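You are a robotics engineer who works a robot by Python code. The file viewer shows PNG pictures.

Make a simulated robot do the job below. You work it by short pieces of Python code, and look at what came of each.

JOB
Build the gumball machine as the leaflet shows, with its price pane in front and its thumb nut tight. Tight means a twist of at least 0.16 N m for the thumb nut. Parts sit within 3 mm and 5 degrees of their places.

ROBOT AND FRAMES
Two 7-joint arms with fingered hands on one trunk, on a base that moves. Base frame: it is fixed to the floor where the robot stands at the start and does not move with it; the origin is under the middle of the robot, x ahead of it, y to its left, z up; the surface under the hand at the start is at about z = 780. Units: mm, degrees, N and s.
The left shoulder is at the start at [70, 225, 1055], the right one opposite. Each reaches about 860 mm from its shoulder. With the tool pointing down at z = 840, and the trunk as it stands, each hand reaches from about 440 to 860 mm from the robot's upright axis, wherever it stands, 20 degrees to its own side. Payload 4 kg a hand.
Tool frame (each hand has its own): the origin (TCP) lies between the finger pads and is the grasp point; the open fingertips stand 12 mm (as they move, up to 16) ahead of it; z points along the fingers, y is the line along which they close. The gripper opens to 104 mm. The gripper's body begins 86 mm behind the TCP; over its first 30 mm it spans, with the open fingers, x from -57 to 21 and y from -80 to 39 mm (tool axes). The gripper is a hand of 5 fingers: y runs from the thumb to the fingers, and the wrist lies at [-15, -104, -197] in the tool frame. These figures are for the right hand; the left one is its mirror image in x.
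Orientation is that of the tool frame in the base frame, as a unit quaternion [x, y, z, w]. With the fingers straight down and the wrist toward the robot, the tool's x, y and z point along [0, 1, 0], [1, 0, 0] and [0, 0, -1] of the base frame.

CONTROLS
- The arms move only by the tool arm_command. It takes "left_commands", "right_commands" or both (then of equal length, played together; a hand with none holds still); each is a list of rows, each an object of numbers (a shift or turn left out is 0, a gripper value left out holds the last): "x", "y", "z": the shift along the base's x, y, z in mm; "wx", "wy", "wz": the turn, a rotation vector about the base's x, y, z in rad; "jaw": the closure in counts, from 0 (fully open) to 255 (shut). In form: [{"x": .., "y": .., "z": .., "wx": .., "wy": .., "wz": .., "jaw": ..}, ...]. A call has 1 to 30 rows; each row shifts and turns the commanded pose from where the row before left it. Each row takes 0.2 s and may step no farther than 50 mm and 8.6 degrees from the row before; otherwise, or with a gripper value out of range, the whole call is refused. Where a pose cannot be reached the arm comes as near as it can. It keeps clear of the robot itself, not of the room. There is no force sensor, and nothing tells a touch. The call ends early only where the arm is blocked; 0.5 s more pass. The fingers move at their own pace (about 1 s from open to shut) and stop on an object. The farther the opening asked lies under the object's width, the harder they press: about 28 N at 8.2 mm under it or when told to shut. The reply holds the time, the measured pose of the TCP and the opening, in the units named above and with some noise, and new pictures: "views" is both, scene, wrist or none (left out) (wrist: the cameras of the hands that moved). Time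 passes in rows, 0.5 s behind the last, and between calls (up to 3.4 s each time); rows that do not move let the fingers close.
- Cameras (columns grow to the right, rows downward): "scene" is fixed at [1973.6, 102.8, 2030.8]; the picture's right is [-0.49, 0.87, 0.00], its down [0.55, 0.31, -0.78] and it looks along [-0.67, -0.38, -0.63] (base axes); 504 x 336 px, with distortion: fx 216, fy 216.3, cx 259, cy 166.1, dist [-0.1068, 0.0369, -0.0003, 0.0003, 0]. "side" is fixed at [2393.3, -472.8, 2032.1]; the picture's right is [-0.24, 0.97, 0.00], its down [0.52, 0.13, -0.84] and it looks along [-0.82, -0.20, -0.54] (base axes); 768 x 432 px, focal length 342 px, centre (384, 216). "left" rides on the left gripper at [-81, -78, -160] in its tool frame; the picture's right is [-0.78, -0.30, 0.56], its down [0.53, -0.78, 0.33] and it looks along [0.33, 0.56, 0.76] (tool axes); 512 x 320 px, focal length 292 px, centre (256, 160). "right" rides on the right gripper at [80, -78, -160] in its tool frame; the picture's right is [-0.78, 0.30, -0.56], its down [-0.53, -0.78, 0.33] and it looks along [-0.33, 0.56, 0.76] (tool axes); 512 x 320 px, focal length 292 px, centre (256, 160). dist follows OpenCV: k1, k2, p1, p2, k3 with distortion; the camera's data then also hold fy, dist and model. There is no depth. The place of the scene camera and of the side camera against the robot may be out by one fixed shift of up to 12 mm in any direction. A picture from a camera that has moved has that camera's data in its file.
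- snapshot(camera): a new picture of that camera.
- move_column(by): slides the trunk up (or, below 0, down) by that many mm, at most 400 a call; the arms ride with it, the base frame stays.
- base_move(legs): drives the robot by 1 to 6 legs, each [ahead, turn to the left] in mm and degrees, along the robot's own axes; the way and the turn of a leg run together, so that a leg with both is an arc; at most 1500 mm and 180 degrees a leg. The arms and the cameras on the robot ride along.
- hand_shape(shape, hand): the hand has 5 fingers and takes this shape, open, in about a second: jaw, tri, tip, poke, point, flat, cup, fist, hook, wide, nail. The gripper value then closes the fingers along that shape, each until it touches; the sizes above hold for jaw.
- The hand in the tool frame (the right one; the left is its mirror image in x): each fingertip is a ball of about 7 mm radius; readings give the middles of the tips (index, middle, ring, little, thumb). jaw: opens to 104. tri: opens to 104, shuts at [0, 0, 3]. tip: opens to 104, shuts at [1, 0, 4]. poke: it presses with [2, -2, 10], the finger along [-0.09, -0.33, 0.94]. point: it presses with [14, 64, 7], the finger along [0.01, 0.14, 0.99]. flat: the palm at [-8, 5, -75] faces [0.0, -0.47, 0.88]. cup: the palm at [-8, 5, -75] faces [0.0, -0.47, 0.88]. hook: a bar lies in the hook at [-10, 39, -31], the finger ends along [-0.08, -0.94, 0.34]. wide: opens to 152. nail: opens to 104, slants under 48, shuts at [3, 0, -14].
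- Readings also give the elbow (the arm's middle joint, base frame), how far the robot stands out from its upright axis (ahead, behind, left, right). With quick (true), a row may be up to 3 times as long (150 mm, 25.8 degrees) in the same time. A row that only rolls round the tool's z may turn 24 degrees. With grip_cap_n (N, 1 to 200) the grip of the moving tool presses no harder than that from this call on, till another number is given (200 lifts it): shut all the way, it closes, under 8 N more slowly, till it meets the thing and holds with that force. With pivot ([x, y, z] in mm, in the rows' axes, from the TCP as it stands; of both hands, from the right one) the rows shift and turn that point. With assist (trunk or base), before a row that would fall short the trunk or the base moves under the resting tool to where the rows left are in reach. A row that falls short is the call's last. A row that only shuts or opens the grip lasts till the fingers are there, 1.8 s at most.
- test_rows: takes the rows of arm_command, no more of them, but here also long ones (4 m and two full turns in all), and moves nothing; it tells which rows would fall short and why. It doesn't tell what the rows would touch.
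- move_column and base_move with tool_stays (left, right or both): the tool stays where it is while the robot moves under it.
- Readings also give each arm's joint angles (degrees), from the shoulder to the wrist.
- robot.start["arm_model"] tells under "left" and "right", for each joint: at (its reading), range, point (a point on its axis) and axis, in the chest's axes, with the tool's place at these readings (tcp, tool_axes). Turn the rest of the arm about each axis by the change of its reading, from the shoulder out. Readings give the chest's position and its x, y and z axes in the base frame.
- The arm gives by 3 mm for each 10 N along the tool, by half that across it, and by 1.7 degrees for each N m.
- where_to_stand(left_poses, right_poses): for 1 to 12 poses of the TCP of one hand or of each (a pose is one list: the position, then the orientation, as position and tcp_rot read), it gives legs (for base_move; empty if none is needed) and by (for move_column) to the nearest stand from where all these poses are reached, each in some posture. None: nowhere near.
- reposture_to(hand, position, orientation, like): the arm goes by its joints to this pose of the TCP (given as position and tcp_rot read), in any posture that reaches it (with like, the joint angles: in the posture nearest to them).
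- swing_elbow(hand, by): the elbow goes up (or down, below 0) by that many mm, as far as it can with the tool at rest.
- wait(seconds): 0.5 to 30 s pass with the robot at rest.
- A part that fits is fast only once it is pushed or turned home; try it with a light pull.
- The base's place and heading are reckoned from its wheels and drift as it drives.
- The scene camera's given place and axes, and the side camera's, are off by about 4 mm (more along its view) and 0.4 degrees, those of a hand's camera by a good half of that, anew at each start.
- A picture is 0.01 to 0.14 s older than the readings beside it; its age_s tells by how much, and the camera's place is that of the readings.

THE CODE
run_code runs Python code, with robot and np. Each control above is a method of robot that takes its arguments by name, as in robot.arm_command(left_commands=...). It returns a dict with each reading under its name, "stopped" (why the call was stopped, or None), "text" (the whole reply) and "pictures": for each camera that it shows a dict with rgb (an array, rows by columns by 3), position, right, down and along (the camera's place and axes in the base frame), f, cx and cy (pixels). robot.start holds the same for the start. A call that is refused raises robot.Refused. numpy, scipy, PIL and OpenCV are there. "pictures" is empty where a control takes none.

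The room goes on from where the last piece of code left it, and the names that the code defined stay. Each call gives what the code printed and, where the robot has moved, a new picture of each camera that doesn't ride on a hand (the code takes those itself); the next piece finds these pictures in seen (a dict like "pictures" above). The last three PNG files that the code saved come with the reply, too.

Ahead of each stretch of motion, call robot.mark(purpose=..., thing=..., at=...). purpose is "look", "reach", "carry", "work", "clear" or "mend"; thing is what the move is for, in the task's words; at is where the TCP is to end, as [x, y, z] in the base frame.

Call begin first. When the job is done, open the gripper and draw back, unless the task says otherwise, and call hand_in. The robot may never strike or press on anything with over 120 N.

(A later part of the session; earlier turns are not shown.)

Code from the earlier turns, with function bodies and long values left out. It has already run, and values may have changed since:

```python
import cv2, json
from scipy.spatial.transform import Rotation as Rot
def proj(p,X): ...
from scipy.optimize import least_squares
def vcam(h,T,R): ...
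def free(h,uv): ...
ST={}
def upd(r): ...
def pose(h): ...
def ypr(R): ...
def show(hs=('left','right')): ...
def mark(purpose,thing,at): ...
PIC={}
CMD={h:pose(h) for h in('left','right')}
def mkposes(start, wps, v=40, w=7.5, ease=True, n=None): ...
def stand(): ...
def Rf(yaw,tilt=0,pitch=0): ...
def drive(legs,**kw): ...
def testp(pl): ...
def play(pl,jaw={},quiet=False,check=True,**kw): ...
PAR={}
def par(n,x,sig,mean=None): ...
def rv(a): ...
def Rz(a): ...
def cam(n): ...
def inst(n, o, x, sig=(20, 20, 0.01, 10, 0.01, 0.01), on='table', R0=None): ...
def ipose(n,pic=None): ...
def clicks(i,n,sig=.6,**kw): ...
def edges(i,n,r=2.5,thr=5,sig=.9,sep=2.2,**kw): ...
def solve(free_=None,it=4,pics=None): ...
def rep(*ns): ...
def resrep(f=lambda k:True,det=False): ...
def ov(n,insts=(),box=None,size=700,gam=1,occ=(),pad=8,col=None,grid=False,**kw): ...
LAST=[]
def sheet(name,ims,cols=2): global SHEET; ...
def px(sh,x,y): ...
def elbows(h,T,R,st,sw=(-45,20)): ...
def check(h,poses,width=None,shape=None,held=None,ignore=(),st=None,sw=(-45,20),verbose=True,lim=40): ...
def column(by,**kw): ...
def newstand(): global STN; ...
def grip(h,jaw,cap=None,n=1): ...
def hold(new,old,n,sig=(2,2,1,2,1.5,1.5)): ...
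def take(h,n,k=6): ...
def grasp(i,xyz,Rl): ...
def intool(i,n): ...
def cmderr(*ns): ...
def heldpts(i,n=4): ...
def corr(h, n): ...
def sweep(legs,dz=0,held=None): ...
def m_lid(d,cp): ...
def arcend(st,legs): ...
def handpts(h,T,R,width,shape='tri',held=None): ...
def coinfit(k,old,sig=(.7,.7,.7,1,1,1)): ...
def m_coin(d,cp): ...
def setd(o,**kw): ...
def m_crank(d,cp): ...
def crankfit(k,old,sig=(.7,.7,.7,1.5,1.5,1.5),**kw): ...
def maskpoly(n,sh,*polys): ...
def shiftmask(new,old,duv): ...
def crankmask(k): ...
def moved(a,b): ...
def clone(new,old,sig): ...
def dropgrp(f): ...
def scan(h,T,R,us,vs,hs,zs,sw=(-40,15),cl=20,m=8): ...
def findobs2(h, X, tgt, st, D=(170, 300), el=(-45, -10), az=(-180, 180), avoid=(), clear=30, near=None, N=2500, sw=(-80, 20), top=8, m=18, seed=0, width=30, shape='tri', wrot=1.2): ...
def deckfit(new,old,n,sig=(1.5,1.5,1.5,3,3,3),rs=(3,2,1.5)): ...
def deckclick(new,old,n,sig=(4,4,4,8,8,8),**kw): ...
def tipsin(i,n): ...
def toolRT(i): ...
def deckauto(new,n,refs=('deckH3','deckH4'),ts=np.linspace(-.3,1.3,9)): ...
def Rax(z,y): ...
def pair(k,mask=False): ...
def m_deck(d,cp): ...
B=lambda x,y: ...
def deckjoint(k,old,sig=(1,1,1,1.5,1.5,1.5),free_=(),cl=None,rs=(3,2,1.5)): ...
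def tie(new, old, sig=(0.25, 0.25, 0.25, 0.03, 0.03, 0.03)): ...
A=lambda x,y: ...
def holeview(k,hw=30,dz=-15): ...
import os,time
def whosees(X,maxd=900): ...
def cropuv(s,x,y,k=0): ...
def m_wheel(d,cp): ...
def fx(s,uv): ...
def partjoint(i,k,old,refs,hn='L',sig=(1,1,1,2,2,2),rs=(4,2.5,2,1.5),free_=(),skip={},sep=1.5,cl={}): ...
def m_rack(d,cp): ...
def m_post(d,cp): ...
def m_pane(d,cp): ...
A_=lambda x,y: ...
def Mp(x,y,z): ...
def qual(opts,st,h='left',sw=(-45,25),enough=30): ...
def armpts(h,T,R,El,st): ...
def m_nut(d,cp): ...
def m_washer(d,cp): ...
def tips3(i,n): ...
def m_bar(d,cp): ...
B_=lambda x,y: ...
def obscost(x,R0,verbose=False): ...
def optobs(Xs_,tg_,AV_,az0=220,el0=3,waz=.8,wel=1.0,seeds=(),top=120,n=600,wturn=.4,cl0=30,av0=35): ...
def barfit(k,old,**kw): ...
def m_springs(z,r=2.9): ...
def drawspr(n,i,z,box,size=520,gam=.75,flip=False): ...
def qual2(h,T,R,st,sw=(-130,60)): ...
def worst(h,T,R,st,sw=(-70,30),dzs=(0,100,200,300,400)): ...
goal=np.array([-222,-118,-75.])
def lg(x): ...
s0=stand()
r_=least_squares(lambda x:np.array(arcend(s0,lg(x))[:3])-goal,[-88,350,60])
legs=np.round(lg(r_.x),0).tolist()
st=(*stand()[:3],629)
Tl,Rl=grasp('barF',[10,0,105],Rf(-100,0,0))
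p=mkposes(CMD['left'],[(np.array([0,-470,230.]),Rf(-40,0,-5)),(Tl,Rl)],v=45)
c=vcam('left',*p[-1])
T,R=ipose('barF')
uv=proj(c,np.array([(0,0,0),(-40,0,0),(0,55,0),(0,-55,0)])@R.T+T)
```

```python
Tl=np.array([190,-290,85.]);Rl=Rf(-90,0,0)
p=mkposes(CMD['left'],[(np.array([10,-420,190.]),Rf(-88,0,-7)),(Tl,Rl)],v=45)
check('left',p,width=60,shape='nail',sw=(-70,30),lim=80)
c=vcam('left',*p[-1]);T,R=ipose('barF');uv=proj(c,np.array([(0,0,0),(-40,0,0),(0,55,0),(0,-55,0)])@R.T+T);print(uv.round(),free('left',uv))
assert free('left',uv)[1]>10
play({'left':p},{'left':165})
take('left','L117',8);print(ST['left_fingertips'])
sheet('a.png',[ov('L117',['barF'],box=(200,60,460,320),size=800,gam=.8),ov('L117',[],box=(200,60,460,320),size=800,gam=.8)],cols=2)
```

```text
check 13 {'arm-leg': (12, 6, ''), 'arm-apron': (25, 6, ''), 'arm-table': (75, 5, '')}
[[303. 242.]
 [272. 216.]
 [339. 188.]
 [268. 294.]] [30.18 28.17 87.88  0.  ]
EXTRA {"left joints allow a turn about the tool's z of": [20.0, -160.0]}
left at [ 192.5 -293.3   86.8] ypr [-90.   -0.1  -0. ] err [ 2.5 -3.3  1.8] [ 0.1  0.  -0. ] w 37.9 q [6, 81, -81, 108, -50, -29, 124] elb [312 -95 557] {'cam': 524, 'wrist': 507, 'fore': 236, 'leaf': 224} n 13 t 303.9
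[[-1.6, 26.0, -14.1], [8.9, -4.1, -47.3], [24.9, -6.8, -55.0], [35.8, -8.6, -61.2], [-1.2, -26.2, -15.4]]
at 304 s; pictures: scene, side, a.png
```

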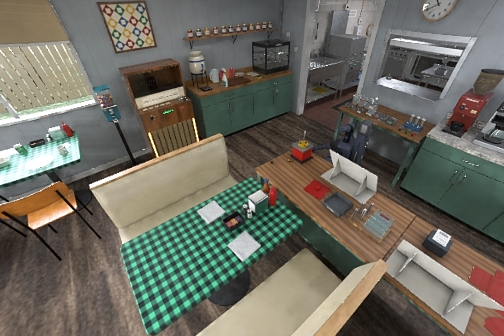

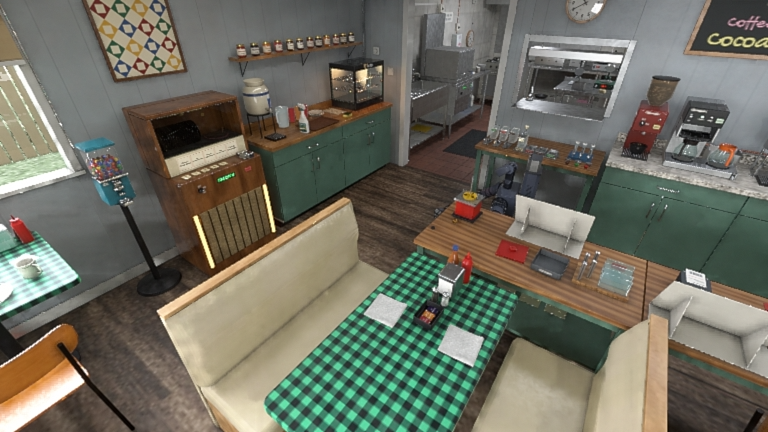

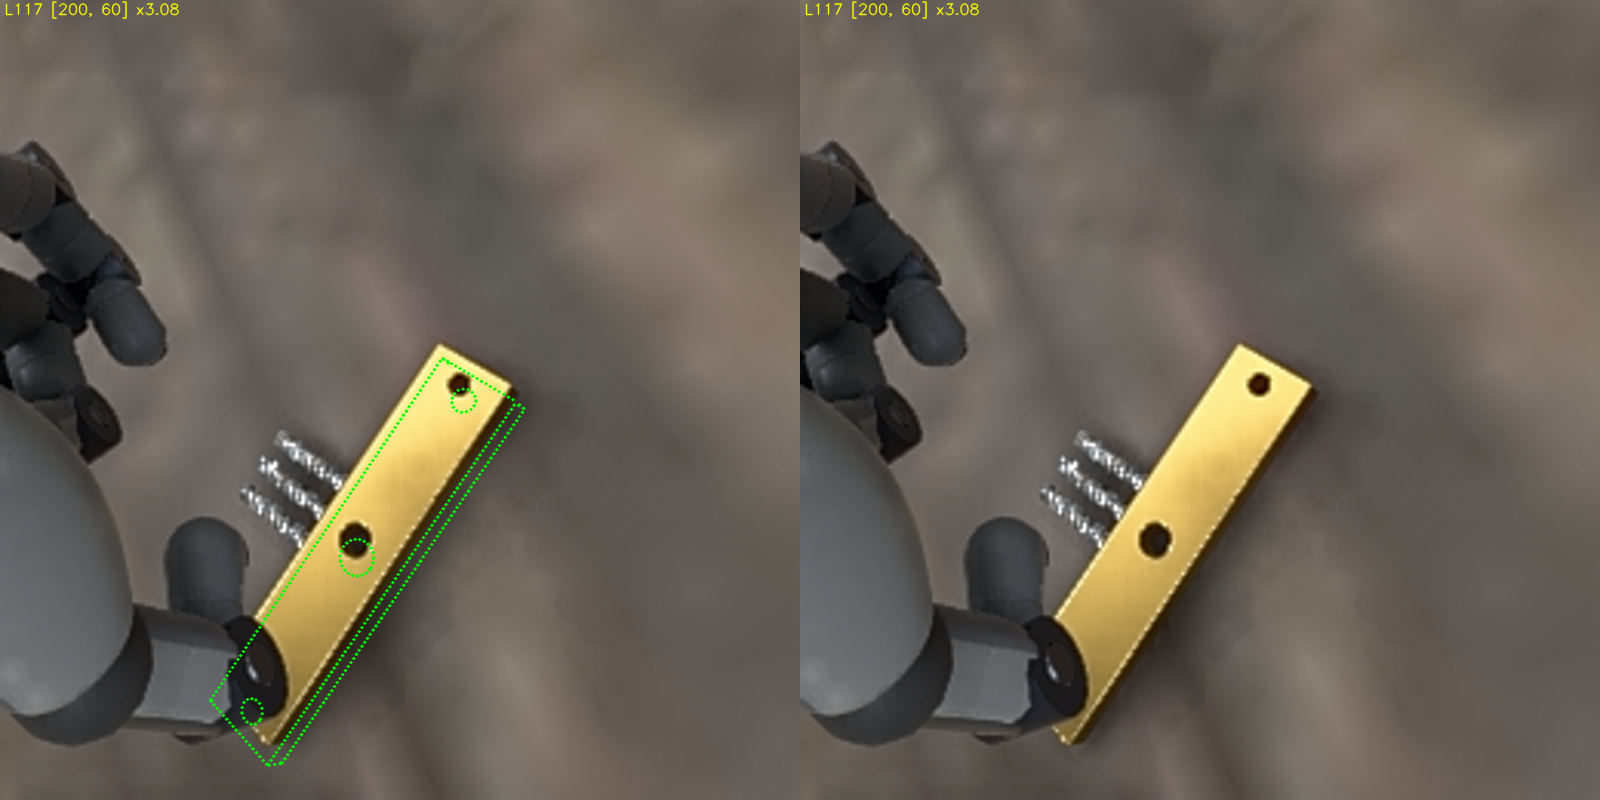

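```python
A_=lambda x,y:px('a',x,y)
dropgrp(lambda k:k[0]=='barF');par('p_barF',PAR['p_barF']['x'].copy(),[10,10,5,4,.3,.3])
clicks('barF','L117',hole=A_(1155,540),hL=A_(1260,384),tFL=A_(1239,344),tBL=A_(1312,385),tBR=A_(1070,743));solve(['p_barF'],it=4)
maskpoly('L117','a',[(950,510),(1050,510),(1060,615),(1095,680),(1090,725),(950,750)],[(1030,490),(1080,420),(1150,470),(1110,560)])
for r_ in(2,1.5): edges('barF','L117',r=r_,sep=1.5);solve(['p_barF'],it=2)
rep('p_barF');print(ipose('barF')[0]);resrep(lambda k:k[0]=='barF',det=True)
def springrect(n,i,s=14,z=-4):
    T,R=ipose(i,n);c=cam(n);ys,xs=np.meshgrid(np.arange(20,-20,-1/s),np.arange(-6,-47,-1/s));P=np.stack([xs,ys,0*xs+z],-1)@R.T+T;uv=proj(c,P).astype(np.float32)
    im=cv2.remap(PIC[n]['rgb'],uv[...,0],uv[...,1],cv2.INTER_CUBIC);cv2.putText(im,n+' cam '+str((R.T@(c['position']-T)).round().astype(int)),(4,18),0,.6,(255,255,0),1,cv2.LINE_AA);LAST.append(((0,0,1,1),1));return im
sheet('b.png',[springrect(*q) for q in[('L117','barF'),('L106','bar0'),('L107','bar0'),('L110','barH'),('R8','bar0'),('R46','bar0')]],cols=3)
```

```text
p_barF [ 197.42 -289.96 -773.7   118.61   -0.      0.09] +- [0.17 0.24 0.67 0.15 0.29 0.28]
[ 197.42 -289.96    6.43]
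('barF', 'L117', 'c') 10 med|r| 0.23 [ 0.1 -0.1 -0.2  0.2 -0.3 -0.3 -0.3 -0.1 -0.3  0.7]; ('barF', 'L117', 'e') {'otF': (-0.05, 47), 'otB': (-0.08, 85), 'otR': (-0.78, 2), 'otL': (-0.0, 15), 'obB': (0.05, 83), 'hole': (0.12, 23), 'hL': (0.09, 15)}
at 304 s; pictures: b.png
```

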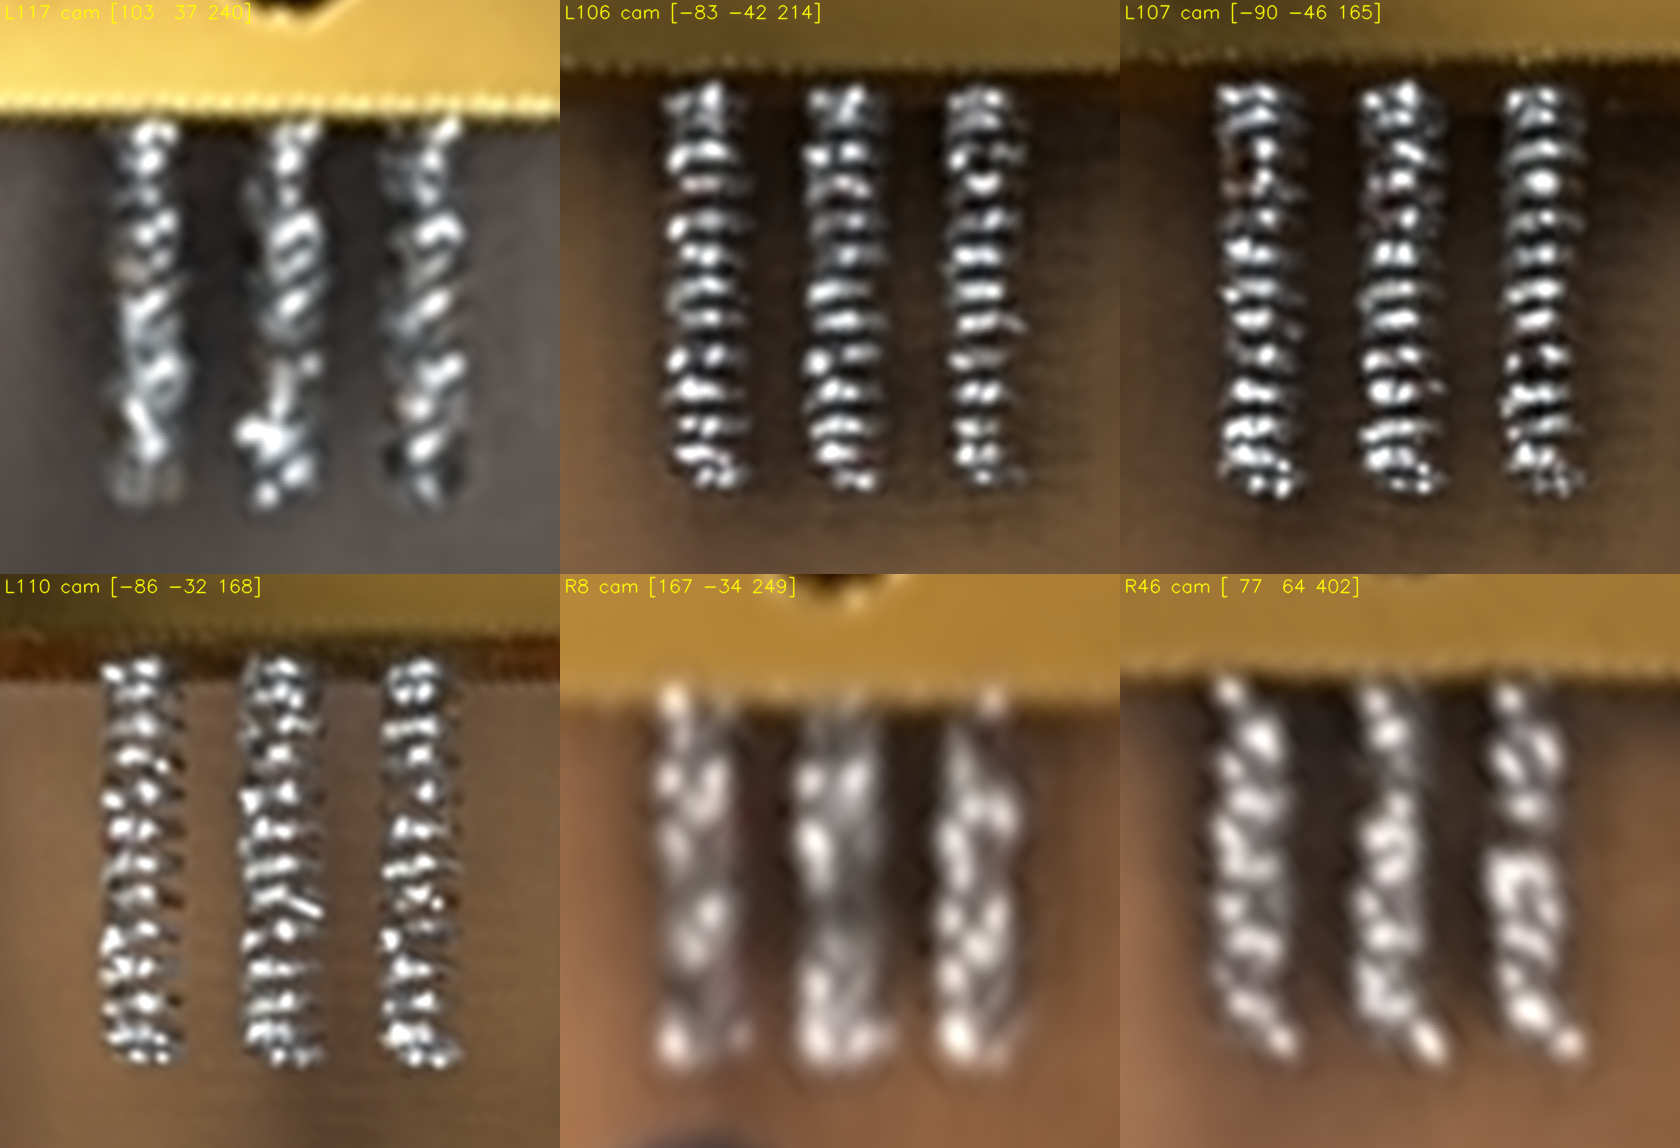

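```python
RlF=Rf(180,0,0);Tg,Rg=grasp('barF',[0,-23,-1],RlF);cr=corr('left','L117');print(Tg,ypr(Rg),cr)
p=mkposes(CMD['left'],[(Tg+cr+[0,0,25],Rz(-6)@Rg),(Tg+cr,Rg)],v=25)
check('left',p,width=38,shape='nail',sw=(-70,30),lim=80)
play({'left':p})
take('left','L118',8)
def nailmask(n):
    sheet('z.png',[ov(n,[],box=(200,60,460,320),size=800)],cols=1);maskpoly(n,'z',[(150,510),(255,510),(260,615),(295,680),(290,725),(150,750)],[(60,250),(140,260),(175,350),(140,375),(60,330)])
    os.remove('z.png')
nailmask('L118')
for r_ in(4,2.5,1.5): edges('barF','L118',r=r_,sep=1.5);solve(['p_barF','pic_L118','pic_L117'],it=2)
rep('p_barF','pic_L118');cmderr('L118');print(intool('barF','L118'));tips3('barF','L118')
sheet('a.png',[ov('L118',['barF'],box=(200,60,460,320),size=800,gam=.8),ov('L118',[],box=(240,110,340,210),size=800,gam=.8)],cols=2)
sheet('b.png',[springrect(*q) for q in[('L117','barF'),('L118','barF'),('L107','bar0')]],cols=3)
```

```text
[ 213.63 -273.56    5.43] [-61.95   0.09   0.  ] [-2.6   2.9  -1.53]
check 5 {'hand-leg': (73, 2, 9)}
EXTRA {"left joints allow a turn about the tool's z of": [50.0, -170.0]}
left at [ 211.8 -273.1    3. ] ypr [-62.    0.1  -0.2] err [ 0.8 -2.5 -0.9] [-0.1  0.2 -0.1] w 37.9 q [3, 67, -84, 93, -40, -44, 138] elb [ 284 -104  483] {'cam': 614, 'wrist': 597, 'fore': 305, 'leaf': 295} n 5 t 305.3
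p_barF [ 196.86 -290.35 -773.15  118.6    -0.12    0.  ] +- [0.52 0.52 0.62 0.15 0.27 0.24]
pic_L118 [ 0.5   0.49 -0.26 -0.02  0.01  0.02] +- [0.51 0.51 0.58 0.09 0.09 0.08]
L118 seen-cmd [ 1.83 -1.45 -1.53] [-0.17  0.2  -0.12] reads [ 0.8 -2.5 -0.9] [ 1.8 -1.4 -1.6]
(array([  1.72, -23.68,  -4.66]), array([179.89,   0.14,  -0.37]))
tips in part [[-24.2, -22.1, 9.5], [5.9, -32.9, 42.6], [28.0, -22.6, 10.7]]
at 305 s; pictures: scene, side, a.png, b.png
```

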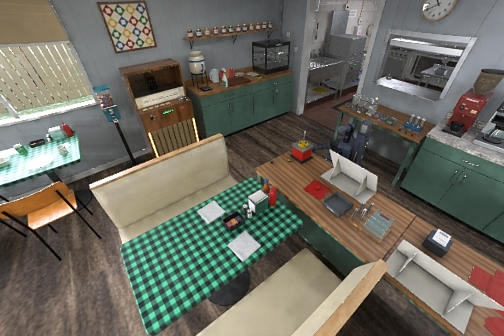

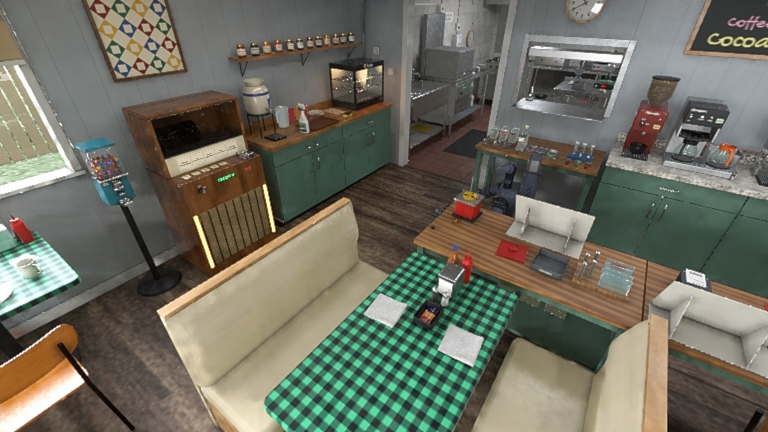

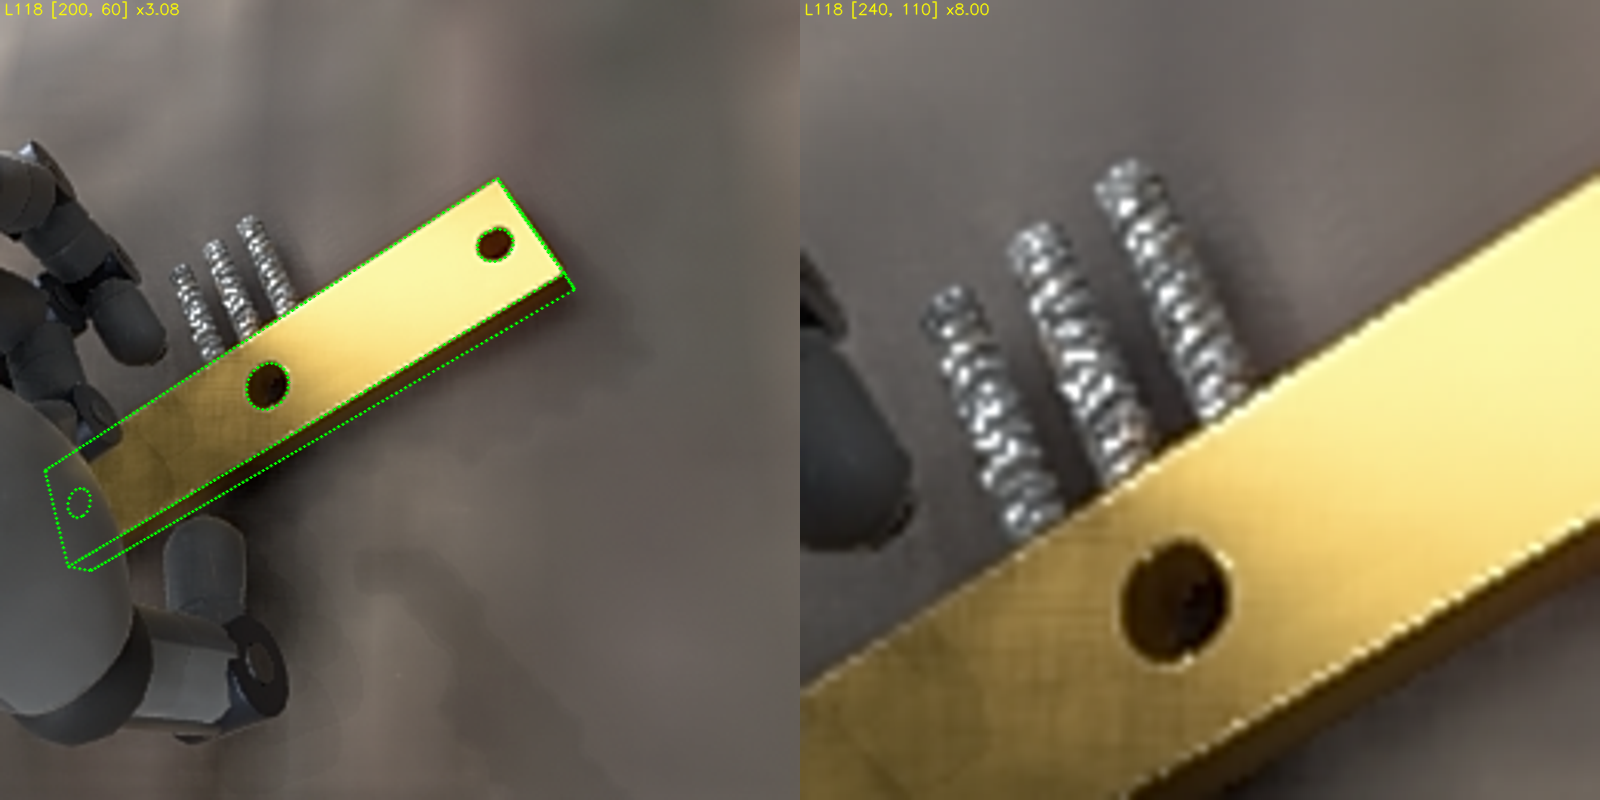

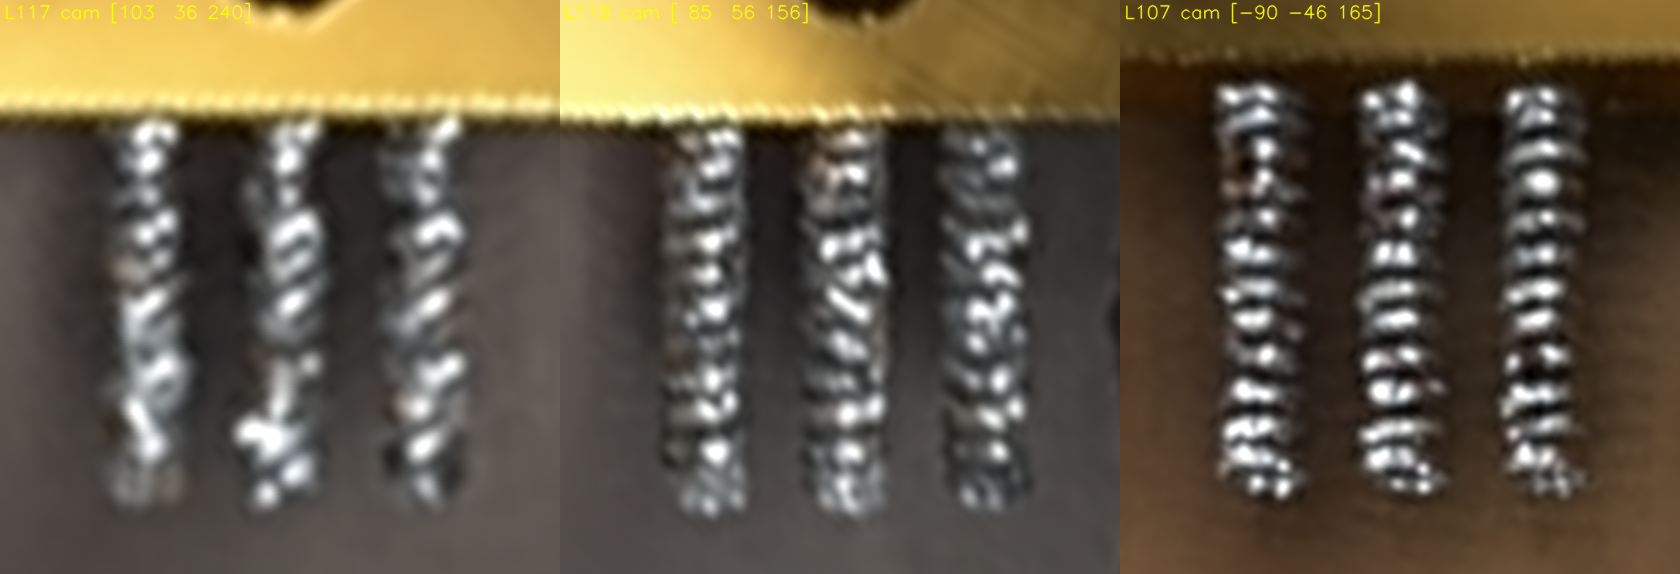

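```python
T0,R0=CMD['left'];RbF=ipose('barF')[1];d=RbF@[-1.9,0,0]
play({'left':[(T0+d+[0,0,-z],R0) for z in(4,8,10.5)]});print(ST['left_fingertips'])
grip('left',255,cap=6)
take('left','L119');print(pose('left')[0]-CMD['left'][0])
inst('barG2','bar',PAR['p_barF']['x'].copy(),(3,3,3,4,4,4))
sheet('a.png',[ov('L119',['barG2'],box=(200,60,460,320),size=800,gam=.8),ov('L119',[],box=(215,140,315,240),size=800,gam=.6)],cols=2)
```

```text
EXTRA {"left joints allow a turn about the tool's z of": [50.0, -180.0]}
left at [ 211.3 -273.1   -6.1] ypr [-62.    0.2  -0.1] err [-0.6 -0.8  0.5] [-0.2  0.  -0.1] w 38.3 q [3, 65, -83, 90, -41, -43, 139] elb [ 282 -102  477] {'cam': 623, 'wrist': 606, 'fore': 311, 'leaf': 299} n 3 t 306.5
[[-1.6, 26.0, -14.1], [8.9, -4.1, -47.3], [24.9, -6.8, -55.0], [35.8, -8.6, -61.2], [-1.2, -26.2, -15.4]]
left w 24.9 [[-1.7, 18.3, -13.9], [8.9, -4.1, -47.3], [24.9, -6.8, -55.0], [35.8, -8.6, -61.2], [-2.0, -21.0, -15.7]] t 307.4 None {}
[-0.76 -0.75  0.81]
at 307 s; pictures: scene, side, a.png
```

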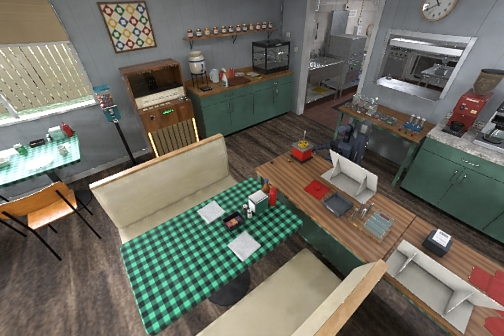

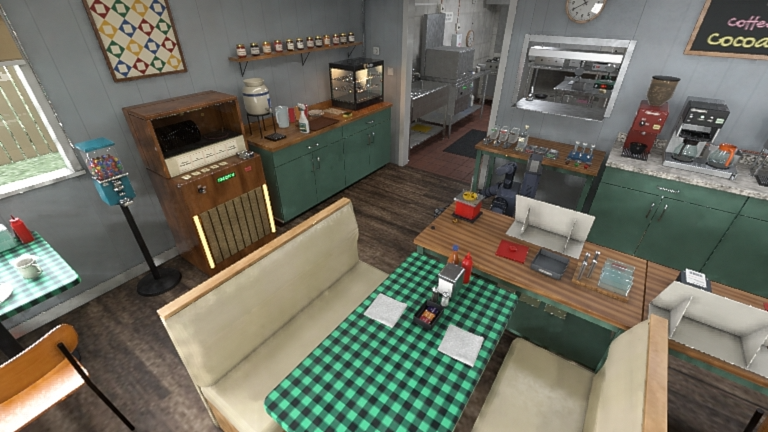

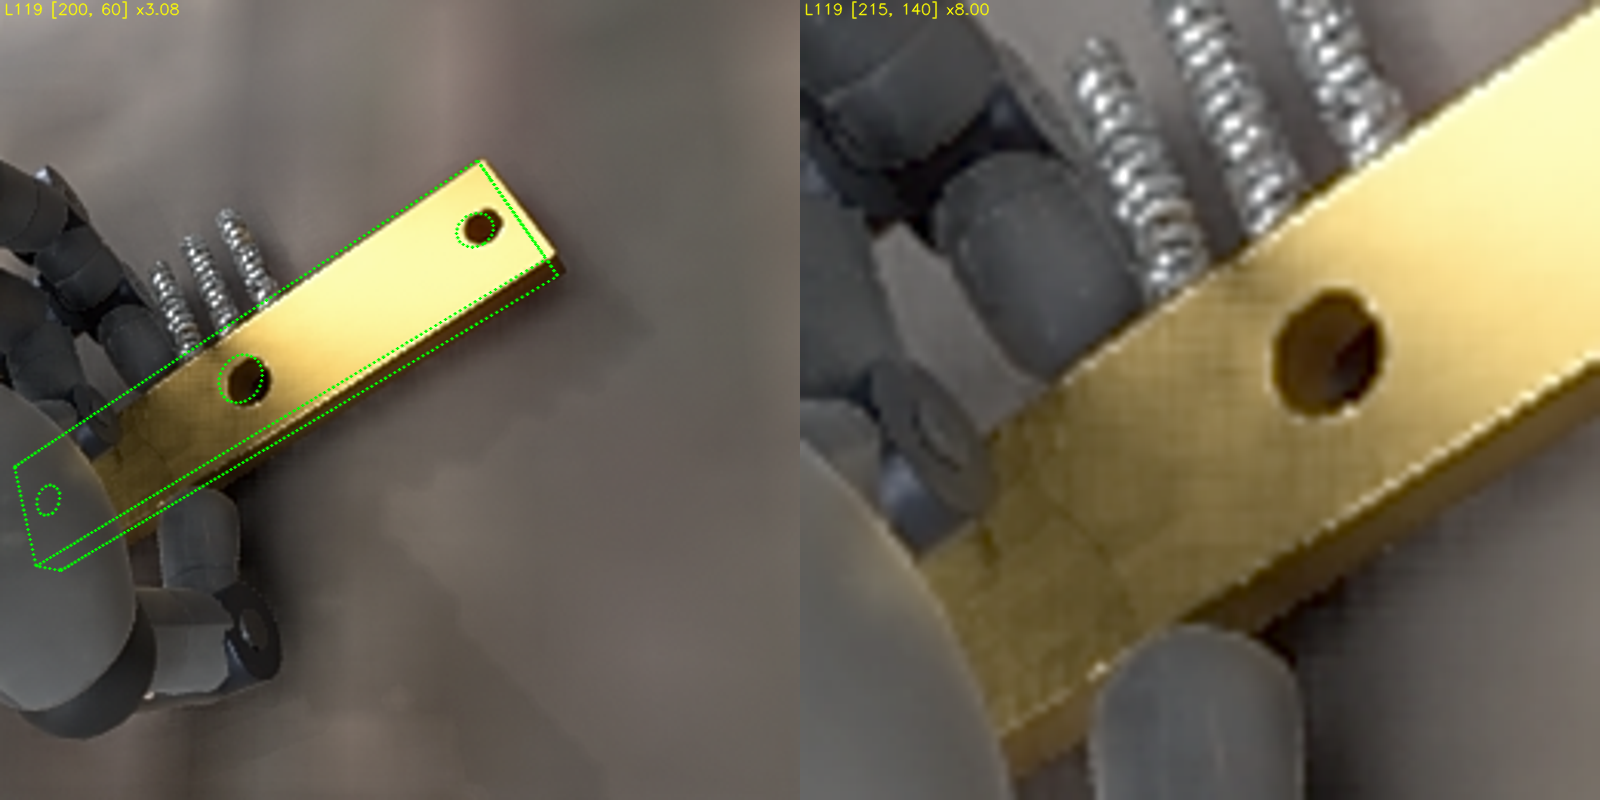

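```python
T0,R0=CMD['left']
play({'left':[(T0+[0,0,-1.6],R0)]*2},{'left':255},grip_cap_n=12);print(ST['left_fingertips'])
play({'left':[(T0+[0,0,z],R0) for z in(3,10,18,26)]});print(ST['left_fingertips'])
take('left','L120')
hold('barN','barG2','L119',(3,3,3,8,8,8))
sheet('a.png',[ov('L120',['barN'],box=(200,60,460,320),size=800,gam=.8),ov('L120',[],box=(200,60,460,320),size=800,gam=.6)],cols=2)
```

```text
EXTRA {"left joints allow a turn about the tool's z of": [50.0, -180.0]}
left at [ 211.8 -273.1   -6.2] ypr [-62.    0.2  -0.1] err [-0.1 -0.8  2. ] [-0.2  0.  -0.1] w 19.7 q [3, 65, -83, 90, -41, -43, 139] elb [ 277 -102  473] {'cam': 623, 'wrist': 606, 'fore': 317, 'leaf': 304} n 2 t 308.3
[[-3.0, 15.8, -14.0], [8.8, -4.4, -52.2], [24.8, -6.1, -59.1], [35.1, -8.3, -66.3], [-2.8, -18.6, -14.6]]
EXTRA {"left joints allow a turn about the tool's z of": [50.0, -170.0]}
left at [ 211.7 -273.1   20.5] ypr [-62.2   0.2  -0.2] err [-0.2 -0.7  1.1] [-0.2  0.2 -0.2] w 18.1 q [3, 69, -83, 97, -39, -45, 137] elb [292 -95 496] {'cam': 599, 'wrist': 582, 'fore': 294, 'leaf': 279} n 4 t 309.6
[[-3.5, 15.9, -13.0], [9.5, -3.2, -59.0], [25.0, -4.4, -64.9], [35.8, -5.7, -70.1], [-2.8, -18.6, -14.6]]
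at 310 s; pictures: scene, side, a.png
```

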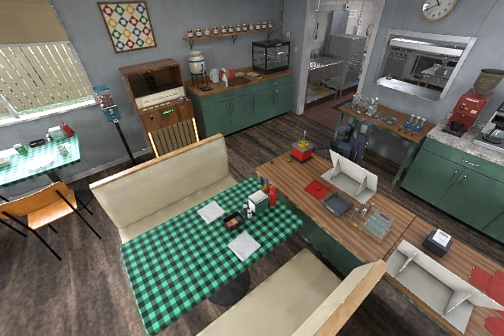

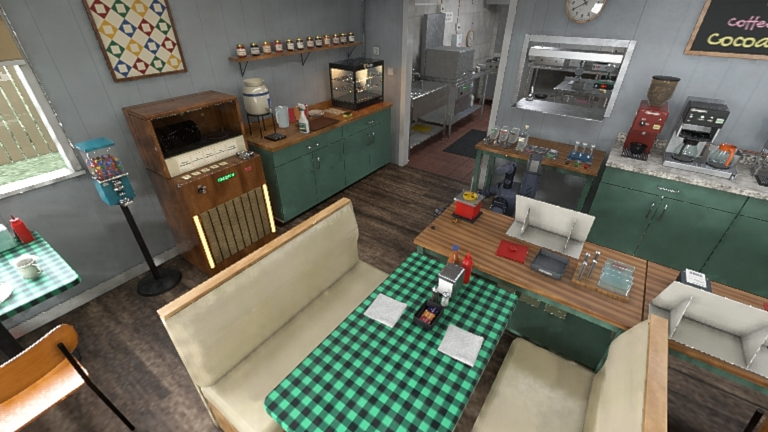

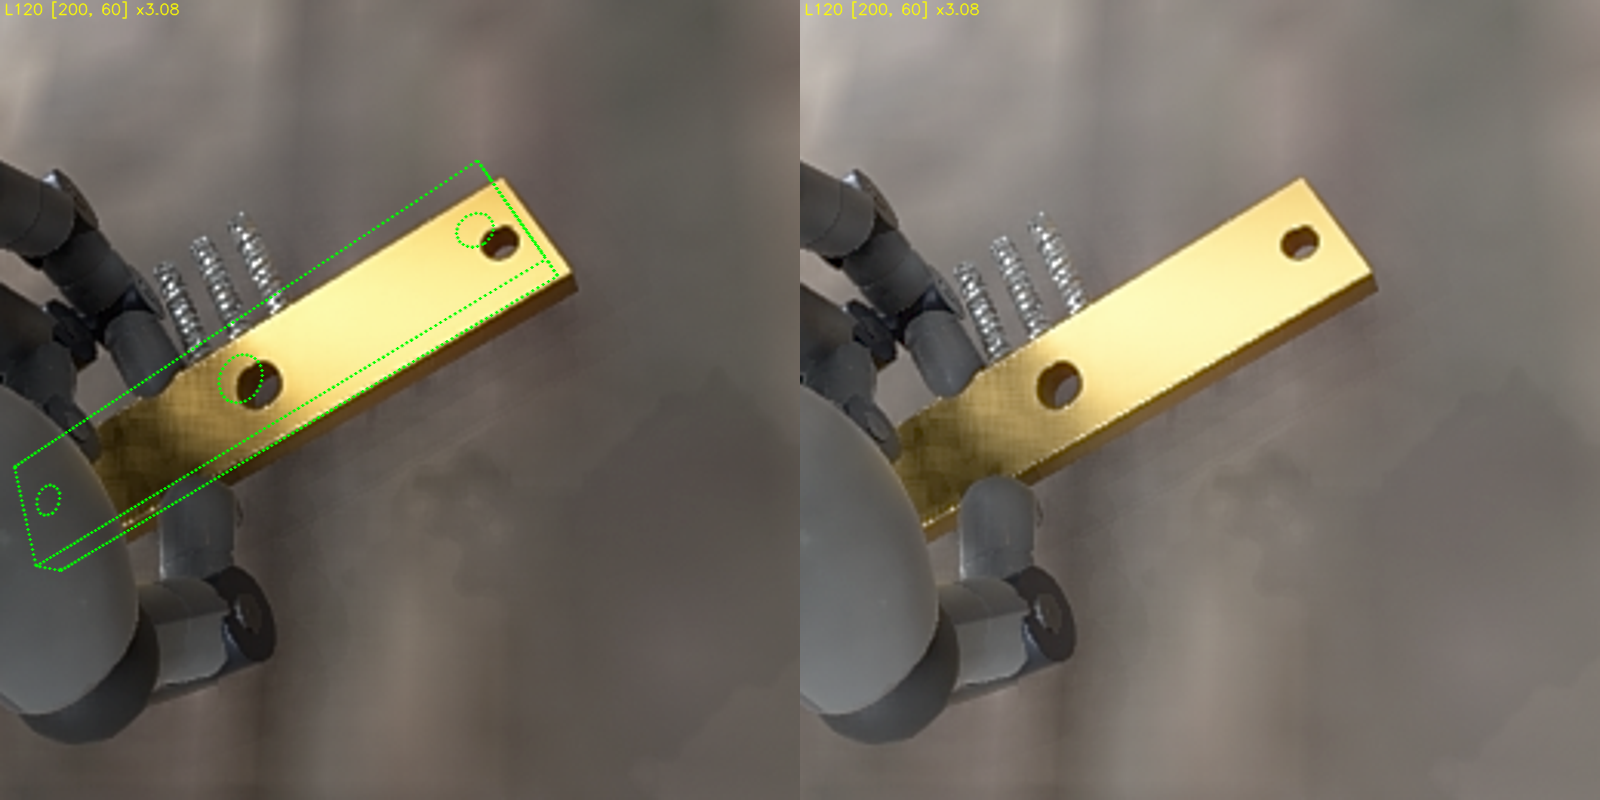

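```python
A_=lambda x,y:px('a',x,y)
clicks('barN','L120',hole=A_(1060,385),hL=A_(1300,243),tFL=A_(1302,177),tBL=A_(1372,272),bBL=A_(1378,290));solve(['p_barN'],it=4)
maskpoly('L120','a',[(945,480),(1040,465),(1050,560),(1080,680),(950,750)],[(945,260),(1050,200),(1095,310),(1005,368),(985,385),(940,410),(900,440),(880,330)])
MK_N=PIC['L120']['mask'].copy()
for r_ in(2,1.5): edges('barN','L120',r=r_,sep=1.5);solve(['p_barN'],it=2)
rep('p_barN');resrep(lambda k:k[0]=='barN',det=True);print(intool('barN','L120'));tips3('barN','L120')
# hand-over: as-seen frame of the bar -> true frame is a half turn about x
FL=rv([180,0,0]);Tin,Rin_=toolRT('barN')
def both(P,Rb_):
    # P,Rb_: pose of the as-seen bar frame -> left tool, right tool
    Rl=Rb_@Rin_.T;Tl=P-Rl@Tin;Rt2=Rb_@FL;Pt=P+Rb_@[0,0,-8];return (Tl,Rl),(Pt+Rt2@[0,-35,-1.5],Rt2@Rf(0,0,0))
st=stand();Q=Rz(st[2]);o_=np.array([st[0],st[1],0]);rg=np.random.default_rng(0);cand=[]
for it in range(6000):
    P=o_+Q@[rg.uniform(380,620),rg.uniform(-60,200),0]+[0,0,rg.uniform(110,330)];Rb_=Rot.random(random_state=int(rg.integers(1e9))).as_matrix()
    if Rb_[2,2]<-.25 or (Q.T@Rb_)[1,2]<.3: continue
    (Tl,Rl),(Tr,Rr)=both(P,Rb_);el=elbows('left',Tl,Rl,st,(-75,25));er=elbows('right',Tr,Rr,st,(-75,25))
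    if el is None or er is None or not len(el[2]) or not len(er[2]): continue
    hl=handpts('left',Tl,Rl,20,'nail');hr=handpts('right',Tr,Rr,40);H_=np.vstack([hl,hr]);zmin=(H_[:,2]-H_[:,3]).min();rad=(np.linalg.norm(H_[:,:2]-o_[:2],axis=1)-H_[:,3])[H_[:,2]<330].min()
    if zmin<35 or rad<300: continue
    al=np.degrees(Rot.from_matrix(Rl@CMD['left'][1].T).magnitude());ar=np.degrees(Rot.from_matrix(Rr@CMD['right'][1].T).magnitude())
    cand.append((min(el[5].max(),er[5].max(),30)*4-al-.7*ar-P[2]*.1,P,Rb_,el[5].max(),er[5].max(),al,ar))
cand.sort(key=lambda x:-x[0]);print(len(cand))
for c_ in cand[:10]: print(int(c_[0]),(Q.T@(c_[1]-o_)).round(),'axes in robot frame x,y,z',(Q.T@c_[2]).T.round(2).tolist(),np.round(c_[3:]))
```

```text
p_barN [-24.87  -1.13 -11.7   -1.5    0.58   5.45] +- [0.14 0.25 0.52 0.49 0.5  1.01]
('barN', 'L120', 'c') 10 med|r| 0.15 [-0.3  0.1 -0.2  0.1 -0.5  0.1  0.1 -0.2  0.2  0.1]; ('barN', 'L120', 'e') {'otF': (-0.05, 46), 'otB': (-0.04, 80), 'otL': (-0.03, 22), 'obB': (0.02, 74), 'ovBL': (0.02, 1), 'hole': (-0.09, 31), 'hL': (-0.27, 23)}

(array([ -2.  , -23.54, -14.09]), array([178.41,   0.9 ,  -5.7 ]))
tips in part [[-17.6, -20.9, -0.6], [1.7, -39.0, 43.6], [16.9, -22.7, 0.4]]
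166
-30 [446. -28. 207.] axes in robot frame x,y,z [[-0.4, 0.52, 0.75], [0.4, -0.63, 0.66], [0.82, 0.57, 0.04]] [40. 34. 93. 53.]
-39 [435. -17. 269.] axes in robot frame x,y,z [[-0.51, 0.55, 0.66], [0.31, -0.61, 0.73], [0.81, 0.57, 0.14]] [49. 34. 89. 61.]
-42 [455. 141. 236.] axes in robot frame x,y,z [[-0.62, 0.54, 0.57], [0.47, -0.33, 0.82], [0.63, 0.77, -0.05]] [35. 32. 99. 58.]
-45 [463. 101. 320.] axes in robot frame x,y,z [[-0.52, 0.38, 0.76], [0.63, -0.43, 0.65], [0.57, 0.82, -0.02]] [47. 29. 94. 49.]
-45 [492. -43. 298.] axes in robot frame x,y,z [[-0.26, 0.59, 0.77], [0.34, -0.68, 0.64], [0.9, 0.43, -0.02]] [30. 47. 98. 52.]
-47 [527.  37. 300.] axes in robot frame x,y,z [[-0.61, 0.59, 0.53], [-0.07, -0.71, 0.71], [0.79, 0.4, 0.47]] [41. 30. 78. 83.]
-51 [495.  40. 311.] axes in robot frame x,y,z [[-0.52, 0.65, 0.55], [0.29, -0.47, 0.83], [0.8, 0.59, 0.06]] [36. 39. 96. 63.]
-56 [411. 121. 298.] axes in robot frame x,y,z [[-0.67, 0.61, 0.42], [0.32, -0.28, 0.91], [0.67, 0.74, -0.01]] [ 40.  35. 100.  67.]
-58 [452. -25. 317.] axes in robot frame x,y,z [[-0.67, 0.45, 0.58], [0.12, -0.71, 0.69], [0.73, 0.54, 0.42]] [56. 25. 75. 77.]
-60 [548.  32. 322.] axes in robot frame x,y,z [[-0.56, 0.22, 0.8], [0.33, -0.82, 0.46], [0.76, 0.52, 0.39]] [44. 22. 70. 68.]
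at 310 s; pictures: none, as the robot has not moved
```

```python
def hcost(P,Rb_,v=False):
    (Tl,Rl),(Tr,Rr)=both(P,Rb_);Tr2=Tr-Rr[:,2]*45;el=elbows('left',Tl,Rl,st,(-70,25));er=elbows('right',Tr,Rr,st,(-70,25));er2=elbows('right',Tr2,Rr,st,(-70,25))
    if any(e is None or not len(e[2]) for e in(el,er,er2)): return 1e5
    H_=np.vstack([handpts('left',Tl,Rl,20,'nail'),handpts('right',Tr2,Rr,40)]);zmin=(H_[:,2]-H_[:,3]).min();rad=(np.linalg.norm(H_[:,:2]-o_[:2],axis=1)-H_[:,3])[H_[:,2]<400].min()
    al=np.degrees(Rot.from_matrix(Rl@CMD['left'][1].T).magnitude());ar=np.degrees(Rot.from_matrix(Rr@CMD['right'][1].T).magnitude());m=min(el[5].max(),er[5].max(),er2[5].max(),el[3][0,3]-10,er[3][0,3]-10)
    if v: print((Q.T@(P-o_)).round(),(Q.T@Rb_).T.round(2).tolist(),'m',round(m),'zmin',round(zmin),'rad',round(rad),round(al),round(ar))
    return -4*min(m,32)+al+.7*ar+.25*P[2]+3*max(0,50-zmin)+3*max(0,325-rad)+60*max(0,abs(Rb_[2,2])-.25)
B=None;outs=[]
for c_ in cand[:5]:
    P,Rb_=c_[1],c_[2];c0=hcost(P,Rb_)
    for it in range(500):
        s=rg.choice([.3,1,2]);P2=P+rg.normal(size=3)*12*s;R2=rv(rg.normal(size=3)*4*s)@Rb_;c1=hcost(P2,R2)
        if c1<c0: P,Rb_,c0=P2,R2,c1
    print(round(c0),end=' ');hcost(P,Rb_,True);outs.append((c0,P,Rb_))
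outs.sort(key=lambda x:x[0]);_,PH,RH=outs[0];(Tl,Rl),(Tr,Rr)=both(PH,RH)
def slerp(Ra,Rb2,t): return rv(np.degrees(Rot.from_matrix(Rb2@Ra.T).as_rotvec())*t)@Ra
T0,R0=CMD['left'];pl=mkposes(CMD['left'],[(T0+(Tl-T0)*[.12,.12,.3],slerp(R0,Rl,.2)),(Tl,Rl)],v=32,w=7)
pr=mkposes(CMD['right'],[(Tr-Rr[:,2]*50,Rr)],v=30,w=6,n=len(pl));print(len(pl),Tl.round(),Tr.round())
check('left',pl,width=20,shape='nail',sw=(-70,30),lim=80);print(testp({'left':pl,'right':pr+[(Tr,Rr)]}))
def gap(a,b): return (np.linalg.norm(a[:,None,:3]-b[None,:,:3],axis=2)-a[:,3][:,None]-b[None,:,3]).min()
print([round(gap(handpts('left',*a,20,'nail',heldpts('barN')),handpts('right',*b,45))) for a,b in zip(pl,pr)],gap(handpts('left',Tl,Rl,20,'nail'),handpts('right',Tr,Rr,45)))
print([round((lambda H_:(H_[:,2]-H_[:,3]).min())(handpts('left',*a,20,'nail',heldpts('barN')))) for a in pl])
```

```text
52 [470. -15. 203.] [[-0.4, 0.48, 0.78], [0.49, -0.61, 0.63], [0.77, 0.63, 0.01]] m 32 zmin 79 rad 325 93 49
57 [495. -12. 238.] [[-0.36, 0.43, 0.83], [0.46, -0.69, 0.56], [0.81, 0.58, 0.05]] m 32 zmin 103 rad 328 90 50
56 [487. 136. 210.] [[-0.54, 0.49, 0.68], [0.49, -0.47, 0.73], [0.68, 0.73, 0.01]] m 32 zmin 88 rad 335 94 54
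49 [482.  75. 189.] [[-0.53, 0.48, 0.7], [0.46, -0.53, 0.71], [0.71, 0.7, 0.06]] m 32 zmin 56 rad 333 91 55
54 [496.  29. 226.] [[-0.4, 0.43, 0.81], [0.49, -0.64, 0.59], [0.77, 0.63, 0.05]] m 32 zmin 93 rad 329 91 50
16 [ -85. -554.  170.] [-104. -589.  214.]
check 16 {'hand-leg': (73, 0, 9), 'arm-apron': (48, 6, ''), 'arm-leg': (25, 9, '')}
True
[535, 513, 479, 439, 397, 354, 311, 268, 226, 183, 141, 100, 62, 37, 35, 41] 34.793745391447
[17, 33, 48, 60, 73, 85, 97, 108, 114, 117, 119, 120, 121, 120, 116, 114]
at 310 s; pictures: scene, side
```

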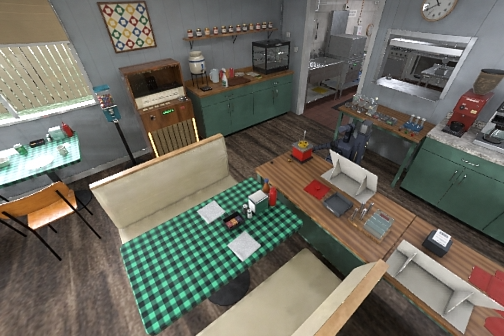

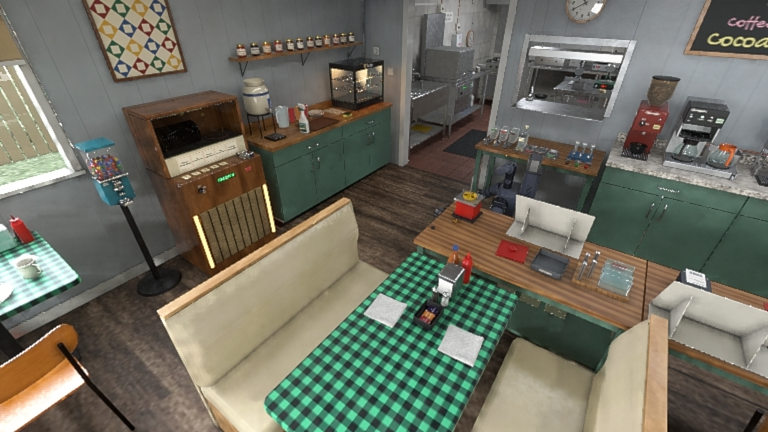

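```python
mark('mend','brush bar (turn it over from hand to hand)',Tr)
play({'left':pl,'right':pr},{'right':145})
pair(121);PIC['L121']['mask']=MK_N.copy()
T,R=toolRT('barN');inst('bar121','bar',[*T,0,0,0],(2,2,2,5,5,5),on='@L121',R0=R)
sheet('a.png',[ov('L121',['bar121'],box=(200,60,460,320),size=800,gam=.8),ov('R121',['bar121'],box=(40,60,300,320),size=800,gam=.8)],cols=2)
```

```text
EXTRA {"left joints allow a turn about the tool's z of": [30.0, -60.0], "right joints allow a turn about the tool's z of": [30.0, -90.0]}
left at [ -86.3 -553.   171.7] ypr [-120.5  -42.9  -90.2] err [-0.9  1.   1.4] [ 0.1 -0.2  0.4] w 18.0 q [45, 27, -79, 45, 142, -69, 6] elb [ 156 -334  417] {'cam': 703, 'wrist': 686, 'fore': 428, 'leaf': 516} n 16 t 314.6
right at [-144.3 -562.7  211.5] ypr [ 58.1  44.4 -94.7] err [ 0.6 -2.3  0.6] [ 0.  -0.   0.1] w 43.4 q [16, 17, -52, 56, -9, 73, -20] elb [-514 -335  327] {'cam': 1012, 'wrist': 931, 'fore': 1007, 'leaf': 991} n 16 t 314.6
at 315 s; pictures: scene, side, a.png
```

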